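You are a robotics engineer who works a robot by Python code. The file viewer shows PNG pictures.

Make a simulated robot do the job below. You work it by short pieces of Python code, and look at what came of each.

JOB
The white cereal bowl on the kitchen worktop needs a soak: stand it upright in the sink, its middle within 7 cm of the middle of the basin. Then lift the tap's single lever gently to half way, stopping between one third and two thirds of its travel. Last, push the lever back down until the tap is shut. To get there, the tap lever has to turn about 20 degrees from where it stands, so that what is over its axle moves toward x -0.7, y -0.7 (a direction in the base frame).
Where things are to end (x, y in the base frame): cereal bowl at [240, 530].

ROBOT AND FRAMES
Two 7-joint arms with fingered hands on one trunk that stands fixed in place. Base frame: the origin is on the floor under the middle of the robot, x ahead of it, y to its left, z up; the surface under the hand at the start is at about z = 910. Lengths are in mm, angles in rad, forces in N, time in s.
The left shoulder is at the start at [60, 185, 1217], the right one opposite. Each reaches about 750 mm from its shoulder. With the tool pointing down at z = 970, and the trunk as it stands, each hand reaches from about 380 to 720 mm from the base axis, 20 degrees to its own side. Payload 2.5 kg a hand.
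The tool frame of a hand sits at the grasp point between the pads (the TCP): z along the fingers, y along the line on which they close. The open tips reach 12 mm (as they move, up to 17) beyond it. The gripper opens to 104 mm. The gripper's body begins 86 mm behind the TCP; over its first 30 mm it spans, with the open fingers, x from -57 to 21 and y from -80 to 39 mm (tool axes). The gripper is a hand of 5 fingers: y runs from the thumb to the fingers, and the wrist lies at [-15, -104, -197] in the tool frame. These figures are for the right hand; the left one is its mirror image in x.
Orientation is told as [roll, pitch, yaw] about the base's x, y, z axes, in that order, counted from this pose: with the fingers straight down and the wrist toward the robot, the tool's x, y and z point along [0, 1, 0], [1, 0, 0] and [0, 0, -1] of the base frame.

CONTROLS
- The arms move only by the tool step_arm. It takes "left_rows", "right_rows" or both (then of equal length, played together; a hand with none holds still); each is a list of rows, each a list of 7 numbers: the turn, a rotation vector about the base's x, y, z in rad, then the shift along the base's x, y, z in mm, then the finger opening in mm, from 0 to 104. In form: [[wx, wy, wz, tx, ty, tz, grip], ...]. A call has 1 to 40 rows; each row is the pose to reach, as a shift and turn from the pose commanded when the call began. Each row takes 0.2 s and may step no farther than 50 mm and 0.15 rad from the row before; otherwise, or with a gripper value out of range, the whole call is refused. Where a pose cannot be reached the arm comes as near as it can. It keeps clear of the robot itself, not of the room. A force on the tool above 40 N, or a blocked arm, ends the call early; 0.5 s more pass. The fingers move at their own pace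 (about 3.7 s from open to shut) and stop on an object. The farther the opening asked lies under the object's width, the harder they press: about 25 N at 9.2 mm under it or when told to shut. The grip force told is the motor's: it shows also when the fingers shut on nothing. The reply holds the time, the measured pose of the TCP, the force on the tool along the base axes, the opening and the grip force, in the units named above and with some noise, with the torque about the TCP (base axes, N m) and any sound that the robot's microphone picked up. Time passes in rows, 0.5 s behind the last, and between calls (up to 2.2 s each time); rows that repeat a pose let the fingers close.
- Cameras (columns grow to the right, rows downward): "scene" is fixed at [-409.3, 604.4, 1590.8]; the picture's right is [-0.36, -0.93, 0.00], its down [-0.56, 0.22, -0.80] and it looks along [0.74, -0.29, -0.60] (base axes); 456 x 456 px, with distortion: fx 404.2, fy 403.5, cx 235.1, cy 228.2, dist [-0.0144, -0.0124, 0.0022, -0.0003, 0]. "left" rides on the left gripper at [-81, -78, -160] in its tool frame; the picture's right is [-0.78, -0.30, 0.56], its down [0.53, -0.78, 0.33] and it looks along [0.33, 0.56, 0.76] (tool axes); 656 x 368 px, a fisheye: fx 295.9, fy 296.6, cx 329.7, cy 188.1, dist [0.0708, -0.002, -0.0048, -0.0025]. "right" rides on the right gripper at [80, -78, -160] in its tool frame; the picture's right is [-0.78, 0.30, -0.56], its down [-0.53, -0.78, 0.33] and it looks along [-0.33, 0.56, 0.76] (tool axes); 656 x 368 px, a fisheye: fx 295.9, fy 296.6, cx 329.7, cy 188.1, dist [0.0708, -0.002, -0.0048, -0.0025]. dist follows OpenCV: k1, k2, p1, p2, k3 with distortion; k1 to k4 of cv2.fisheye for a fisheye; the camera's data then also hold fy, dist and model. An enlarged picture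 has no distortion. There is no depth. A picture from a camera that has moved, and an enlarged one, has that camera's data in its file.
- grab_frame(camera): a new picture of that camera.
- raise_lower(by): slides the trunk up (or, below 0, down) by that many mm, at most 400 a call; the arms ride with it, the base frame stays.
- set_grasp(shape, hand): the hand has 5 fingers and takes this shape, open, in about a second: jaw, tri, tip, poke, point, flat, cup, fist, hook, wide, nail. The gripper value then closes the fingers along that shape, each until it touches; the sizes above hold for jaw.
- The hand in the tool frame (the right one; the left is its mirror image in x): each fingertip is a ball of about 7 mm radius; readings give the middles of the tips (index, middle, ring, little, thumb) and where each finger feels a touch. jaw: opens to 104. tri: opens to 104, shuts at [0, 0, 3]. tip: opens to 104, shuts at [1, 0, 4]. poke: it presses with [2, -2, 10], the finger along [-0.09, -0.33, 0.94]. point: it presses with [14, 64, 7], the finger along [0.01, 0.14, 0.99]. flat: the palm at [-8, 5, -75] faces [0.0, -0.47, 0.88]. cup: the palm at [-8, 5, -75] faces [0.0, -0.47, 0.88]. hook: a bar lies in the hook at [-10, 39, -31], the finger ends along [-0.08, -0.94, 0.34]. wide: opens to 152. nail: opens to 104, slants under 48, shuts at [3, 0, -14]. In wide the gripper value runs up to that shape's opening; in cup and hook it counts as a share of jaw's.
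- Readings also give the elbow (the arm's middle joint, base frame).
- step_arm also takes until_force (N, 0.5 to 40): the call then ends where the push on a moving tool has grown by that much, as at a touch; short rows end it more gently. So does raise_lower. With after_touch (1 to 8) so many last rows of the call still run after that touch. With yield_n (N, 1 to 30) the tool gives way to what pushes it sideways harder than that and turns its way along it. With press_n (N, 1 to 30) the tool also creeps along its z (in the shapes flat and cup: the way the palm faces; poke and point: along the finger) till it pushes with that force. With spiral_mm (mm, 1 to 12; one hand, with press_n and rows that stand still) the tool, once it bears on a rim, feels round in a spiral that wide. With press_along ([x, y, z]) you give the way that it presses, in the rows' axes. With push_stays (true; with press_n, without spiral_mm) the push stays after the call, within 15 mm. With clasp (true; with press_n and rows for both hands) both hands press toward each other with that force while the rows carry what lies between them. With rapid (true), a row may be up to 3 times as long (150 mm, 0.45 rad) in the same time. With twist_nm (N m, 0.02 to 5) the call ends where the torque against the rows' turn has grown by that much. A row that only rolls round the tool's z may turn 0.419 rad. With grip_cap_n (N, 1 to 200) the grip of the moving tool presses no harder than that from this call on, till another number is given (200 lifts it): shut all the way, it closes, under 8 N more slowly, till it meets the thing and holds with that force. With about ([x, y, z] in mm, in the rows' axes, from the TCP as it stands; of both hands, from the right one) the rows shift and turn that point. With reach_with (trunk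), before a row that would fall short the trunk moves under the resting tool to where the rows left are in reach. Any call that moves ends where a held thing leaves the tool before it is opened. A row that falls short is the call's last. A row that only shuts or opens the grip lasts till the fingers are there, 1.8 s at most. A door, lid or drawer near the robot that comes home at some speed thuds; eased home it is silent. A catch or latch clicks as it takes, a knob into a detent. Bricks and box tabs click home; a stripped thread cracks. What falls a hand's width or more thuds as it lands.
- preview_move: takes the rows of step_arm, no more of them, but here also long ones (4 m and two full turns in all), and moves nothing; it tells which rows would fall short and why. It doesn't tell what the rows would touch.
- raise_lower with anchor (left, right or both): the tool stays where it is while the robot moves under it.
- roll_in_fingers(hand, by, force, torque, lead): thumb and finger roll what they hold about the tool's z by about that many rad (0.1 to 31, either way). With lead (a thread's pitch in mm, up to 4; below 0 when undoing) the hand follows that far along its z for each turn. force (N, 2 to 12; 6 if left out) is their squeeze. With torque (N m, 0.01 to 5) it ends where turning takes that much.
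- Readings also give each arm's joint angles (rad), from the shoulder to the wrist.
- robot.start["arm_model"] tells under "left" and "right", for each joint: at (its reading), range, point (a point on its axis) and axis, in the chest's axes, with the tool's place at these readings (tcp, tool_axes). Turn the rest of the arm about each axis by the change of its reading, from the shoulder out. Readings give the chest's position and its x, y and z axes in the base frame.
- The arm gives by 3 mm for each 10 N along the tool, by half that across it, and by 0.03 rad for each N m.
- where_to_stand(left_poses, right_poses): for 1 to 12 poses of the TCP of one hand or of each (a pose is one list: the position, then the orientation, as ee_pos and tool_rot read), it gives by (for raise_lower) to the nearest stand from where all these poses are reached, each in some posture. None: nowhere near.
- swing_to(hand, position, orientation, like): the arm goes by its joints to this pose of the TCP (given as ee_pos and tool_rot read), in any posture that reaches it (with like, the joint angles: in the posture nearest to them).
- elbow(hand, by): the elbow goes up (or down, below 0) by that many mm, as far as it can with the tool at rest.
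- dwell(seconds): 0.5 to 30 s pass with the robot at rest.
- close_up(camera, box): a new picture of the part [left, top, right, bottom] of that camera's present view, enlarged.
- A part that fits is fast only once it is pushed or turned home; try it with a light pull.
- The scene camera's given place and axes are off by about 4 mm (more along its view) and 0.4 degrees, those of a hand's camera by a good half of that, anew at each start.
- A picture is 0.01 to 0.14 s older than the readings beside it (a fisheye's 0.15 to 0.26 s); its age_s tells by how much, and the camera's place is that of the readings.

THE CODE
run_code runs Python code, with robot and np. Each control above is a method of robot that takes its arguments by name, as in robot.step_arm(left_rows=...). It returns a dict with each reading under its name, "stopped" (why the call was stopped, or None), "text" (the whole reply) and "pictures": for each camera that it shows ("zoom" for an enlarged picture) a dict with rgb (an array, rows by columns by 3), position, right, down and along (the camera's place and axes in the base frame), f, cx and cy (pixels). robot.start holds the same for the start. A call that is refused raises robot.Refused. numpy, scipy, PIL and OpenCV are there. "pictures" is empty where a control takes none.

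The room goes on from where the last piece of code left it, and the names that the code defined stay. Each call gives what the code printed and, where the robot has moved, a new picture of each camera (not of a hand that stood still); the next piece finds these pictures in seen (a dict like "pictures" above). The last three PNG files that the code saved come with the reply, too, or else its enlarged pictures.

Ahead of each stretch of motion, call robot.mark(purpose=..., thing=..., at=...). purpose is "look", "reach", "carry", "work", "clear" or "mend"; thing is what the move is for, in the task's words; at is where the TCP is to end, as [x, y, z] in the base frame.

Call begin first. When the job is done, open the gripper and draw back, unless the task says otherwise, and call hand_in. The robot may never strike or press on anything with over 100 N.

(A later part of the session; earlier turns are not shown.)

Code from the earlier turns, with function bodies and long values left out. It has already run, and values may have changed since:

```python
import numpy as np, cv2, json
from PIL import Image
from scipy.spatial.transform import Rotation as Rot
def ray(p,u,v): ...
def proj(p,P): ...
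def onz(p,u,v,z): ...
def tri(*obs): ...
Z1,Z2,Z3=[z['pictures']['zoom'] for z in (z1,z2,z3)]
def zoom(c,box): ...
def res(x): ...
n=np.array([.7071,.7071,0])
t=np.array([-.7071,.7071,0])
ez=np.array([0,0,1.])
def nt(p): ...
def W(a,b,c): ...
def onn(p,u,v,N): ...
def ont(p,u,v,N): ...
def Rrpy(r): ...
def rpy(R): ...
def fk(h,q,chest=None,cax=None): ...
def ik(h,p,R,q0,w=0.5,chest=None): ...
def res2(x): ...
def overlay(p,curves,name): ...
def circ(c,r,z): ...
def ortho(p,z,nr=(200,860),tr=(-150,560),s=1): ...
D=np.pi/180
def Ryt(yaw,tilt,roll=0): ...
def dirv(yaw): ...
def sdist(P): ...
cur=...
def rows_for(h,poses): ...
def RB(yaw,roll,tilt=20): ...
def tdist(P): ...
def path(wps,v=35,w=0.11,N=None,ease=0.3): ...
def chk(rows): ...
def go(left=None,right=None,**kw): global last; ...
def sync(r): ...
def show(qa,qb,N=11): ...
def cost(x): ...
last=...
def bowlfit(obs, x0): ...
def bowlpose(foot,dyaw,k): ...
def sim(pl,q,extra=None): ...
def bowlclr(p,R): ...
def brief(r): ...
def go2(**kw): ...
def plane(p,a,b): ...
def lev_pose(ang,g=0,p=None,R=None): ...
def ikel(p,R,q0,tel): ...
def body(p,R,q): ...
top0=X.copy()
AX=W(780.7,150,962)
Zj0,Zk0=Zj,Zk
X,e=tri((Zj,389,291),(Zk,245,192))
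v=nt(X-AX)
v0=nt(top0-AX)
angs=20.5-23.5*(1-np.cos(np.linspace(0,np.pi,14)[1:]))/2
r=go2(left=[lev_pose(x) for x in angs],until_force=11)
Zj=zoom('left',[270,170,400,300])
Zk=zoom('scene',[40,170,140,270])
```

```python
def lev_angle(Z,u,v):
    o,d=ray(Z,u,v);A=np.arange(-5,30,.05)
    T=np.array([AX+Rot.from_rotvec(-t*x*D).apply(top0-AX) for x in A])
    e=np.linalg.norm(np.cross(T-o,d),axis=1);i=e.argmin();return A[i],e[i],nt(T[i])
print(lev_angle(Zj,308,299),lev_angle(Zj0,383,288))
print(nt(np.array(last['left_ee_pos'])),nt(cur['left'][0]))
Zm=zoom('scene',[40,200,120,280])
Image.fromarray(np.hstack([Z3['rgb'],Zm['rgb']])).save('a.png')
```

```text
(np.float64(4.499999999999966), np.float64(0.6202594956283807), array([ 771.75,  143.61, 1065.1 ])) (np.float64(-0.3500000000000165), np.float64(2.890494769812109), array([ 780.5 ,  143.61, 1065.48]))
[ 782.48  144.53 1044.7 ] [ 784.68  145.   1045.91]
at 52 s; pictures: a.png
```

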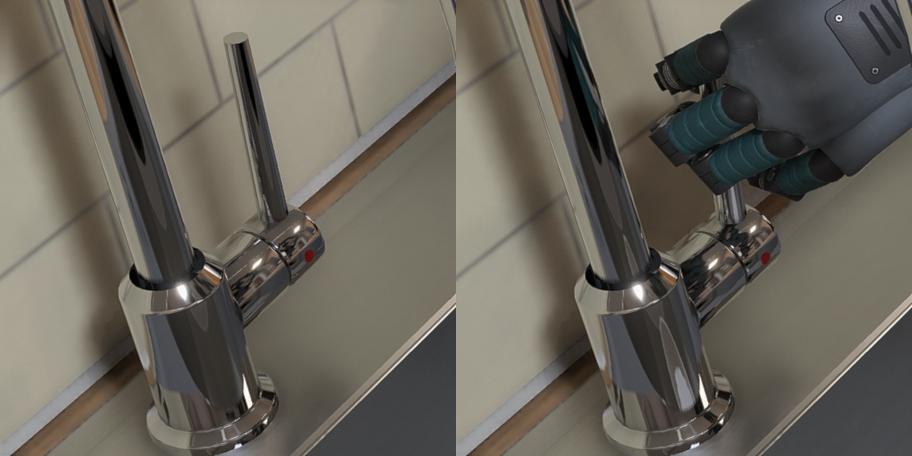

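```python
p,R=cur['left']
robot.mark(purpose='work',thing='tap lever',at=(p+11*n).tolist())
r=go2(left=[(p+2*i*n,R,0) for i in range(1,8)],until_force=7)
Zj=zoom('left',[270,170,400,300]);Zk=zoom('scene',[40,170,140,270]);Zl=zoom('scene',[60,190,240,370])
print(nt(r['left_ee_pos']),nt(r['left_contact_force']))
```

```text
time_s: 54.2
left_ee_pos: [465.4, 666.1, 1046.2]
left_tool_rot: [-0.994, -0.004, 2.288]
left_contact_force: [2.3, -1.3, -0.9]
left_ft_torque: [0.04, 0.04, 0.03]
left_grip_width: 0.0
left_gripper_force: 15.1
left_shape: jaw
left_fingertips: [[-8.6, -1.3, 2.3], [10.8, 1.7, 2.1], [27.2, 7.9, -0.1], [42.9, 1.8, -11.4], [0.9, -5.9, 0.6]]
left_touch: [-, -, [29.6, 3.2, -3.0], -, [2.3, -8.9, -21.8]]
left_joint angles: [0.567, 0.684, 0.272, 1.237, -0.487, -1.293, 2.115]
left_elbow: [189.3, 357.1, 1056.4]
left joints allow a turn about the tool's z of: [6.283, -1.92] 

[ 800.08  141.91 1046.2 ] [ 0.71 -2.55 -0.9 ]
at 54 s; pictures: scene, left, 087_zoom.png, 088_zoom.png, 089_zoom.png
```

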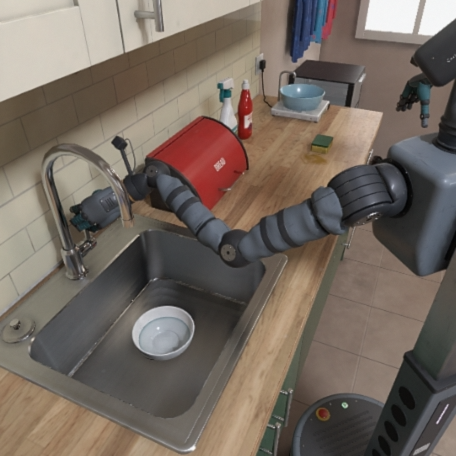

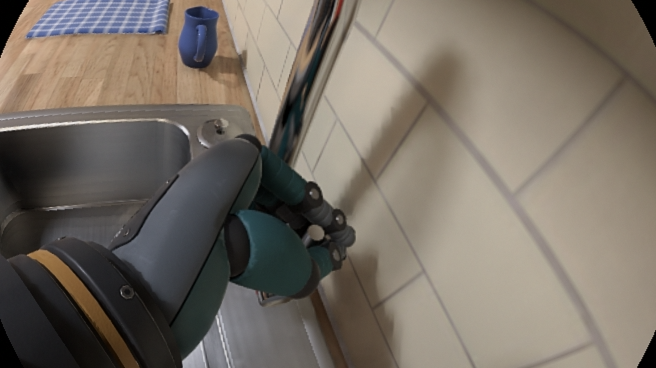

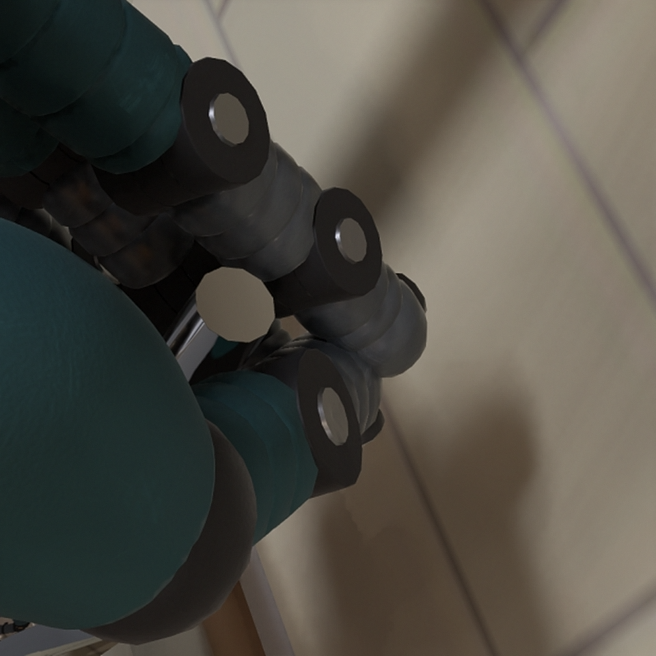

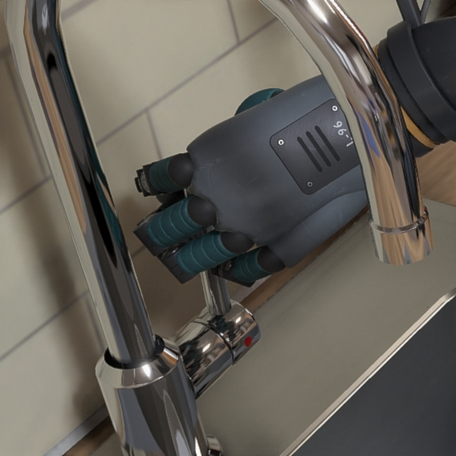

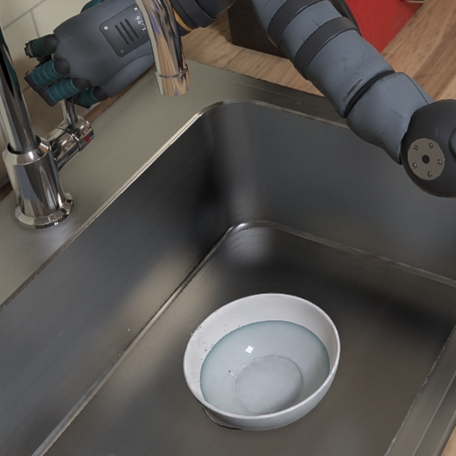

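```python
print(lev_angle(Zj,235,304))
Zm=zoom('scene',[40,200,120,280])
A=Z3['rgb'][150:290,220:340];Bm=Zm['rgb'][150:290,220:340]
Image.fromarray(np.hstack([A,Bm,np.clip(3*np.abs(A.astype(int)-Bm),0,255).astype(np.uint8)])).resize((1440,560),Image.LANCZOS).save('a.png')
Zn=zoom('left',[220,110,400,290]);Image.fromarray(Zn['rgb']).save('b.png')
```

```text
(np.float64(-1.3000000000000131), np.float64(0.9902623848157809), array([ 782.22,  143.61, 1065.47]))
at 54 s; pictures: a.png, b.png
```

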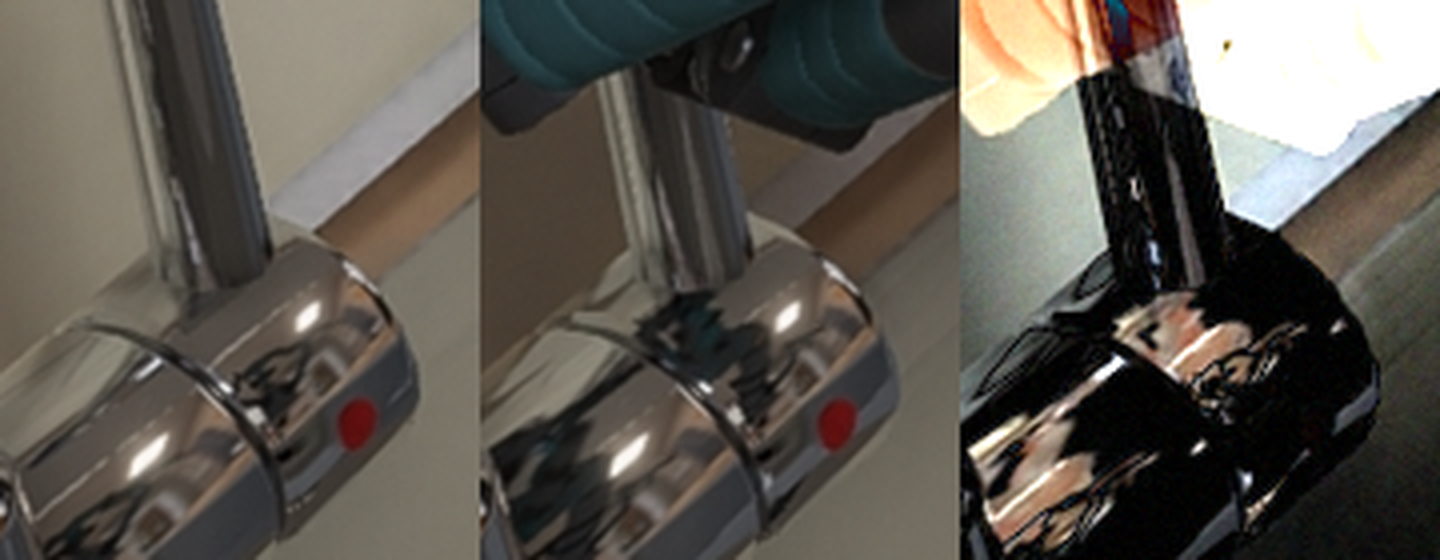

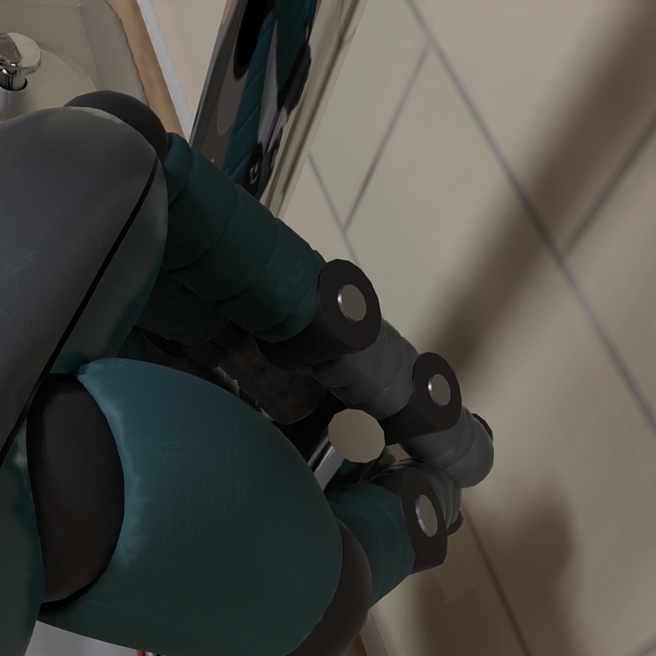

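```python
p,R=cur['left']
pend=W(610,50,1085)
robot.mark(purpose='clear',thing='tap lever',at=pend.tolist())
r=go2(left=[(p,R,28)])
Zj=zoom('left',[220,110,400,290])
pm_,Rm_=np.array(r['left_ee_pos']),Rrpy(r['left_tool_rot'])
print(nt(np.array(r['left_fingertips'])@Rm_.T+pm_),nt(p),nt(pm_))
pl=path([(p,R,28),(p-40*n+5*ez,R,28),(p-85*n+15*ez-6*t,R,34),(pend,RB(110,55,5),60)],v=22,ease=.35)
sim(pl,r['left_joint angles']);print(robot.preview_move(left_rows=rows_for('left',pl))['text'])
```

```text
time_s: 55.5
left_ee_pos: [464.1, 662.5, 1046.9]
left_tool_rot: [-0.999, -0.001, 2.292]
left_contact_force: [4.0, -6.8, -0.9]
left_mean force: [2.61, -3.72, -0.77]
left_ft_torque: [0.05, -0.01, 0.32]
left_grip_width: 27.3
left_gripper_force: 0.2
left_shape: jaw
left_fingertips: [[-6.2, 20.7, 4.3], [10.9, 21.3, 3.7], [27.5, 22.6, 0.3], [42.6, 23.1, -12.4], [0.4, -22.2, 2.5]]
left_touch: [-, [9.0, 54.3, -28.2], -, -, -]
left_joint angles: [0.565, 0.679, 0.272, 1.246, -0.49, -1.302, 2.119]
left_elbow: [187.5, 357.9, 1053.2]
left joints allow a turn about the tool's z of: [6.283, -1.92] 

[[ 804.9   160.5  1049.81]
 [ 795.2   161.73 1035.75]
 [ 783.47  163.8  1023.63]
 [ 764.69  165.52 1017.81]
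 [ 797.08  118.02 1045.19]] [ 798.68  145.   1045.91] [ 796.62  140.29 1046.9 ]
[ 797.  145. 1046.] [ 0.57  0.68  0.28  1.23 -0.48 -1.29  2.11] 0.0 el [ 386.  122. 1054.] fore 102 tap knuck 6 
[ 791.  145. 1047.] [ 0.54  0.68  0.29  1.28 -0.47 -1.31  2.1 ] 0.0 el [ 383.  124. 1050.] fore 98 tap knuck 10 
[ 781.  146. 1048.] [ 0.5   0.67  0.31  1.34 -0.47 -1.35  2.09] 0.0 el [ 377.  128. 1044.] fore 91 tap knuck 18 
[ 768.  145. 1050.] [ 0.45  0.66  0.33  1.43 -0.46 -1.39  2.08] 0.0 el [ 370.  133. 1036.] fore 83 tap knuck 29 
[ 750.  145. 1052.] [ 0.39  0.65  0.36  1.54 -0.46 -1.45  2.06] 0.0 el [ 360.  138. 1028.] fore 74 tap knuck 46 
[ 729.  144. 1057.] [ 0.33  0.62  0.39  1.67 -0.46 -1.51  2.04] 0.0 el [ 350.  143. 1019.] fore 65 tap flange 58 
[ 711.  137. 1062.] [ 0.29  0.6   0.39  1.76 -0.47 -1.58  2.02] 0.0 el [ 343.  143. 1013.] fore 59 tap knuck 47 
[ 695.  125. 1066.] [ 0.28  0.58  0.38  1.85 -0.47 -1.63  2.  ] 0.0 el [ 338.  142. 1009.] fore 55 tap knuck 40 
[ 679.  113. 1070.] [ 0.25  0.57  0.38  1.93 -0.46 -1.68  1.97] 0.0 el [ 332.  142. 1005.] fore 51 tap knuck 38 
[ 663.  100. 1074.] [ 0.23  0.55  0.38  2.03 -0.43 -1.72  1.94] 0.0 el [ 326.  143. 1000.] fore 46 tap knuck 41 
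[ 648.   86. 1077.] [ 0.21  0.54  0.39  2.12 -0.38 -1.75  1.9 ] 0.0 el [320. 144. 997.] fore 43 tap knuck 48 
[ 634.   74. 1080.] [ 0.19  0.52  0.4   2.19 -0.33 -1.77  1.86] 0.0 el [316. 145. 994.] fore 40 tap knuck 56 
[ 624.   64. 1082.] [ 0.17  0.52  0.41  2.24 -0.28 -1.79  1.83] 0.0 el [313. 146. 992.] fore 38 tap knuck 64 
[ 616.   56. 1084.] [ 0.17  0.51  0.42  2.28 -0.25 -1.8   1.81] 0.0 el [311. 146. 991.] fore 37 tap knuck 70 
[ 612.   52. 1085.] [ 0.16  0.5   0.42  2.3  -0.22 -1.81  1.8 ] 0.0 el [309. 146. 990.] fore 36 tap knuck 74 
[ 610.   50. 1085.] [ 0.16  0.5   0.42  2.31 -0.22 -1.81  1.79] 0.0 el [309. 146. 990.] fore 36 tap knuck 75 
every row is in reach
left fingertips at the last pose, as now bent (base frame): [[396.0, 489.0, 1086.0], [387.0, 485.0, 1072.0], [375.0, 481.0, 1062.0], [356.0, 474.0, 1056.0], [406.0, 447.0, 1086.0]]
at 56 s; pictures: scene, left, 094_zoom.png
```

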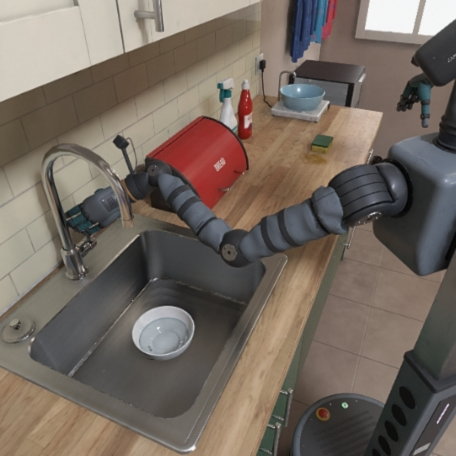

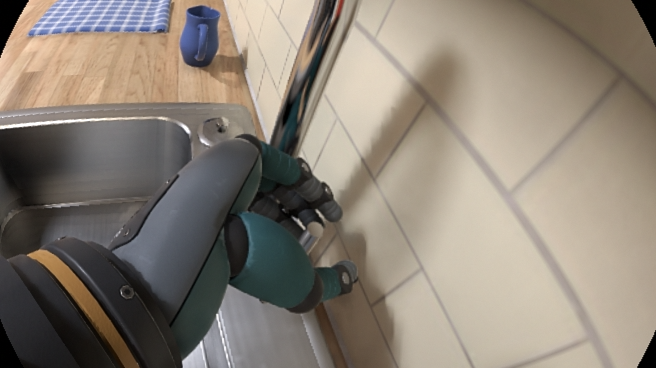

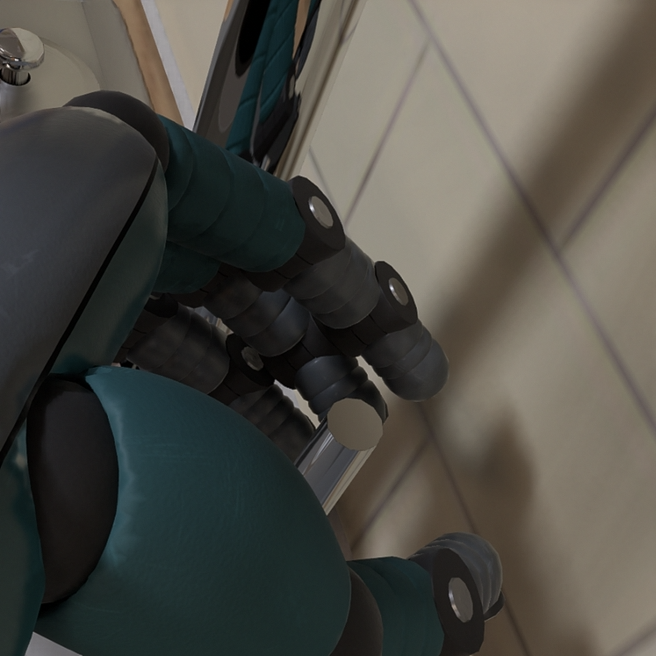

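```python
pend=W(630,55,1090)
robot.mark(purpose='clear',thing='tap lever',at=pend.tolist())
pl=path([(W(797,140.5,1046.5),R,28),(W(772,144,1049),R,28),(W(715,138,1062),R,32),(pend,RB(118,55,3),60)],v=22,ease=.35)
r=go2(left=pl)
Zm=zoom('scene',[40,200,120,280]);Zo=zoom('scene',[20,130,180,290]);Zl=zoom('scene',[60,190,240,370])
Image.fromarray(np.hstack([Z3['rgb'],Zm['rgb'],np.clip(3*np.abs(Z3['rgb'].astype(int)-Zm['rgb']),0,255).astype(np.uint8)])).save('a.png')
Image.fromarray(np.hstack([Z1['rgb'],Zo['rgb'],Zl['rgb']])).save('b.png')
```

```text
time_s: 59.4
left_ee_pos: [407.4, 483.9, 1091.2]
left_tool_rot: [-0.959, 0.045, 2.058]
left_contact_force: [1.2, 0.2, -0.6]
left_ft_torque: [0.02, 0.01, -0.02]
left_grip_width: 58.9
left_gripper_force: 0.1
left_shape: jaw
left_fingertips: [[-6.7, 36.1, 3.3], [10.9, 37.6, 4.2], [26.4, 38.0, -0.4], [41.7, 40.1, -12.0], [1.0, -37.8, 3.4]]
left_joint angles: [0.26, 0.524, 0.312, 2.197, -0.387, -1.85, 1.85]
left_elbow: [139.5, 324.0, 998.8]
left joints allow a turn about the tool's z of: [2.094, -5.236]
at 59 s; pictures: scene, left, a.png, b.png
```

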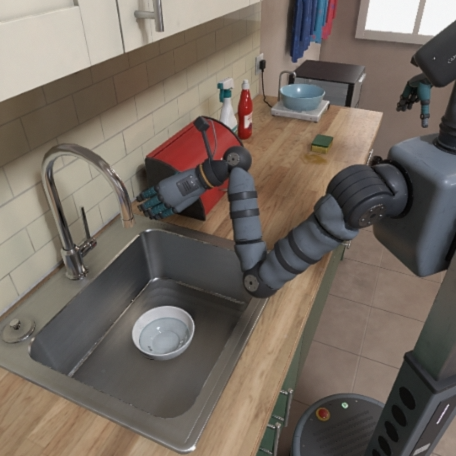

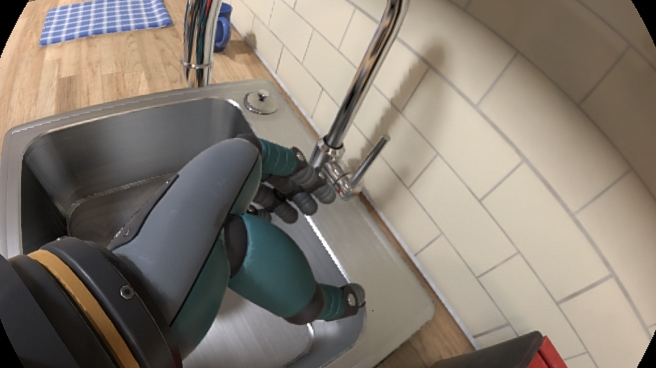

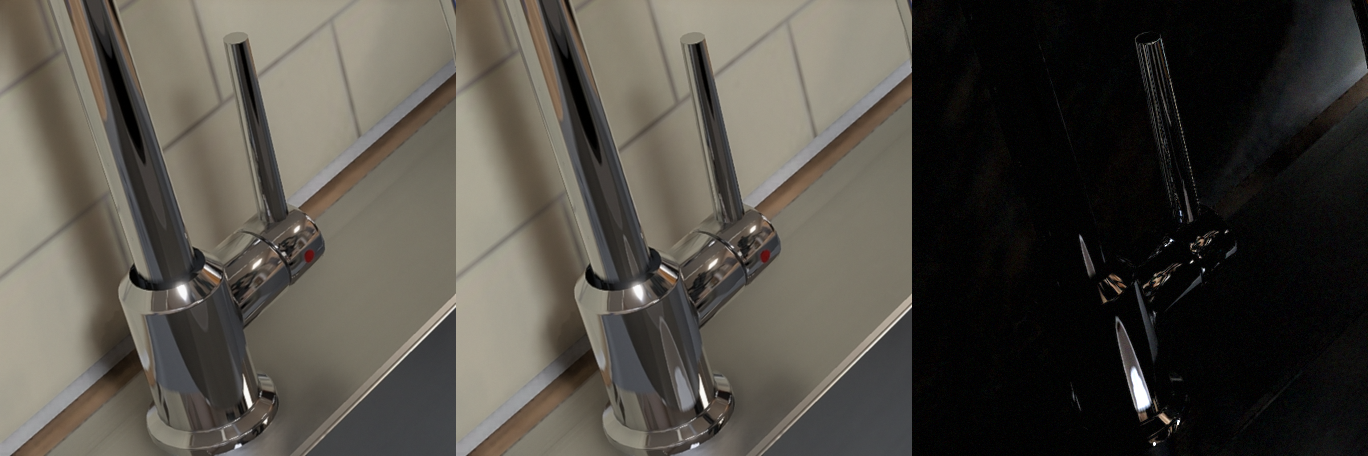

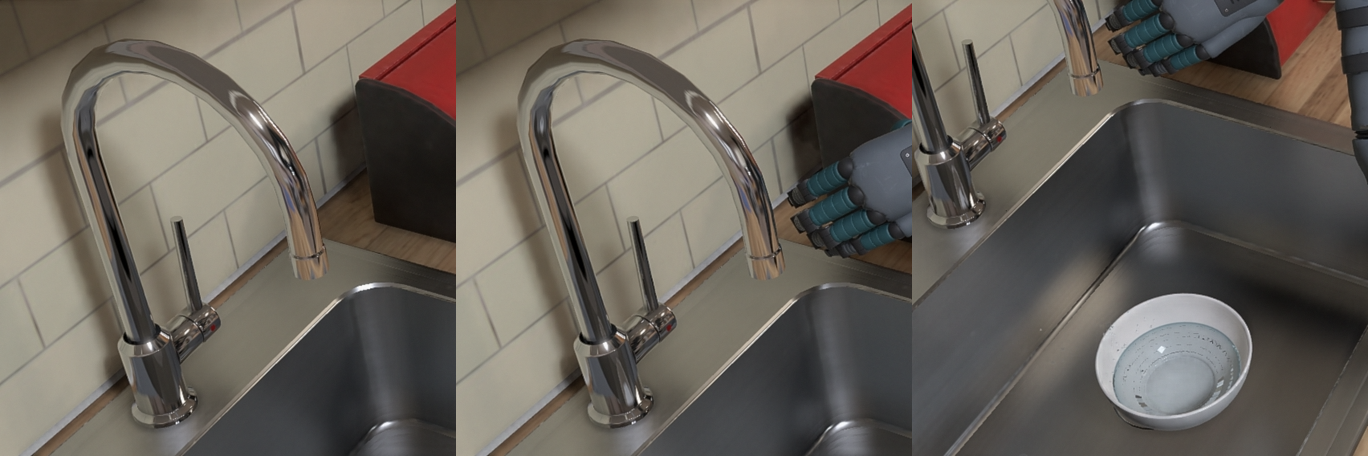

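Request:
hand_in()

```text
Handed in.
```

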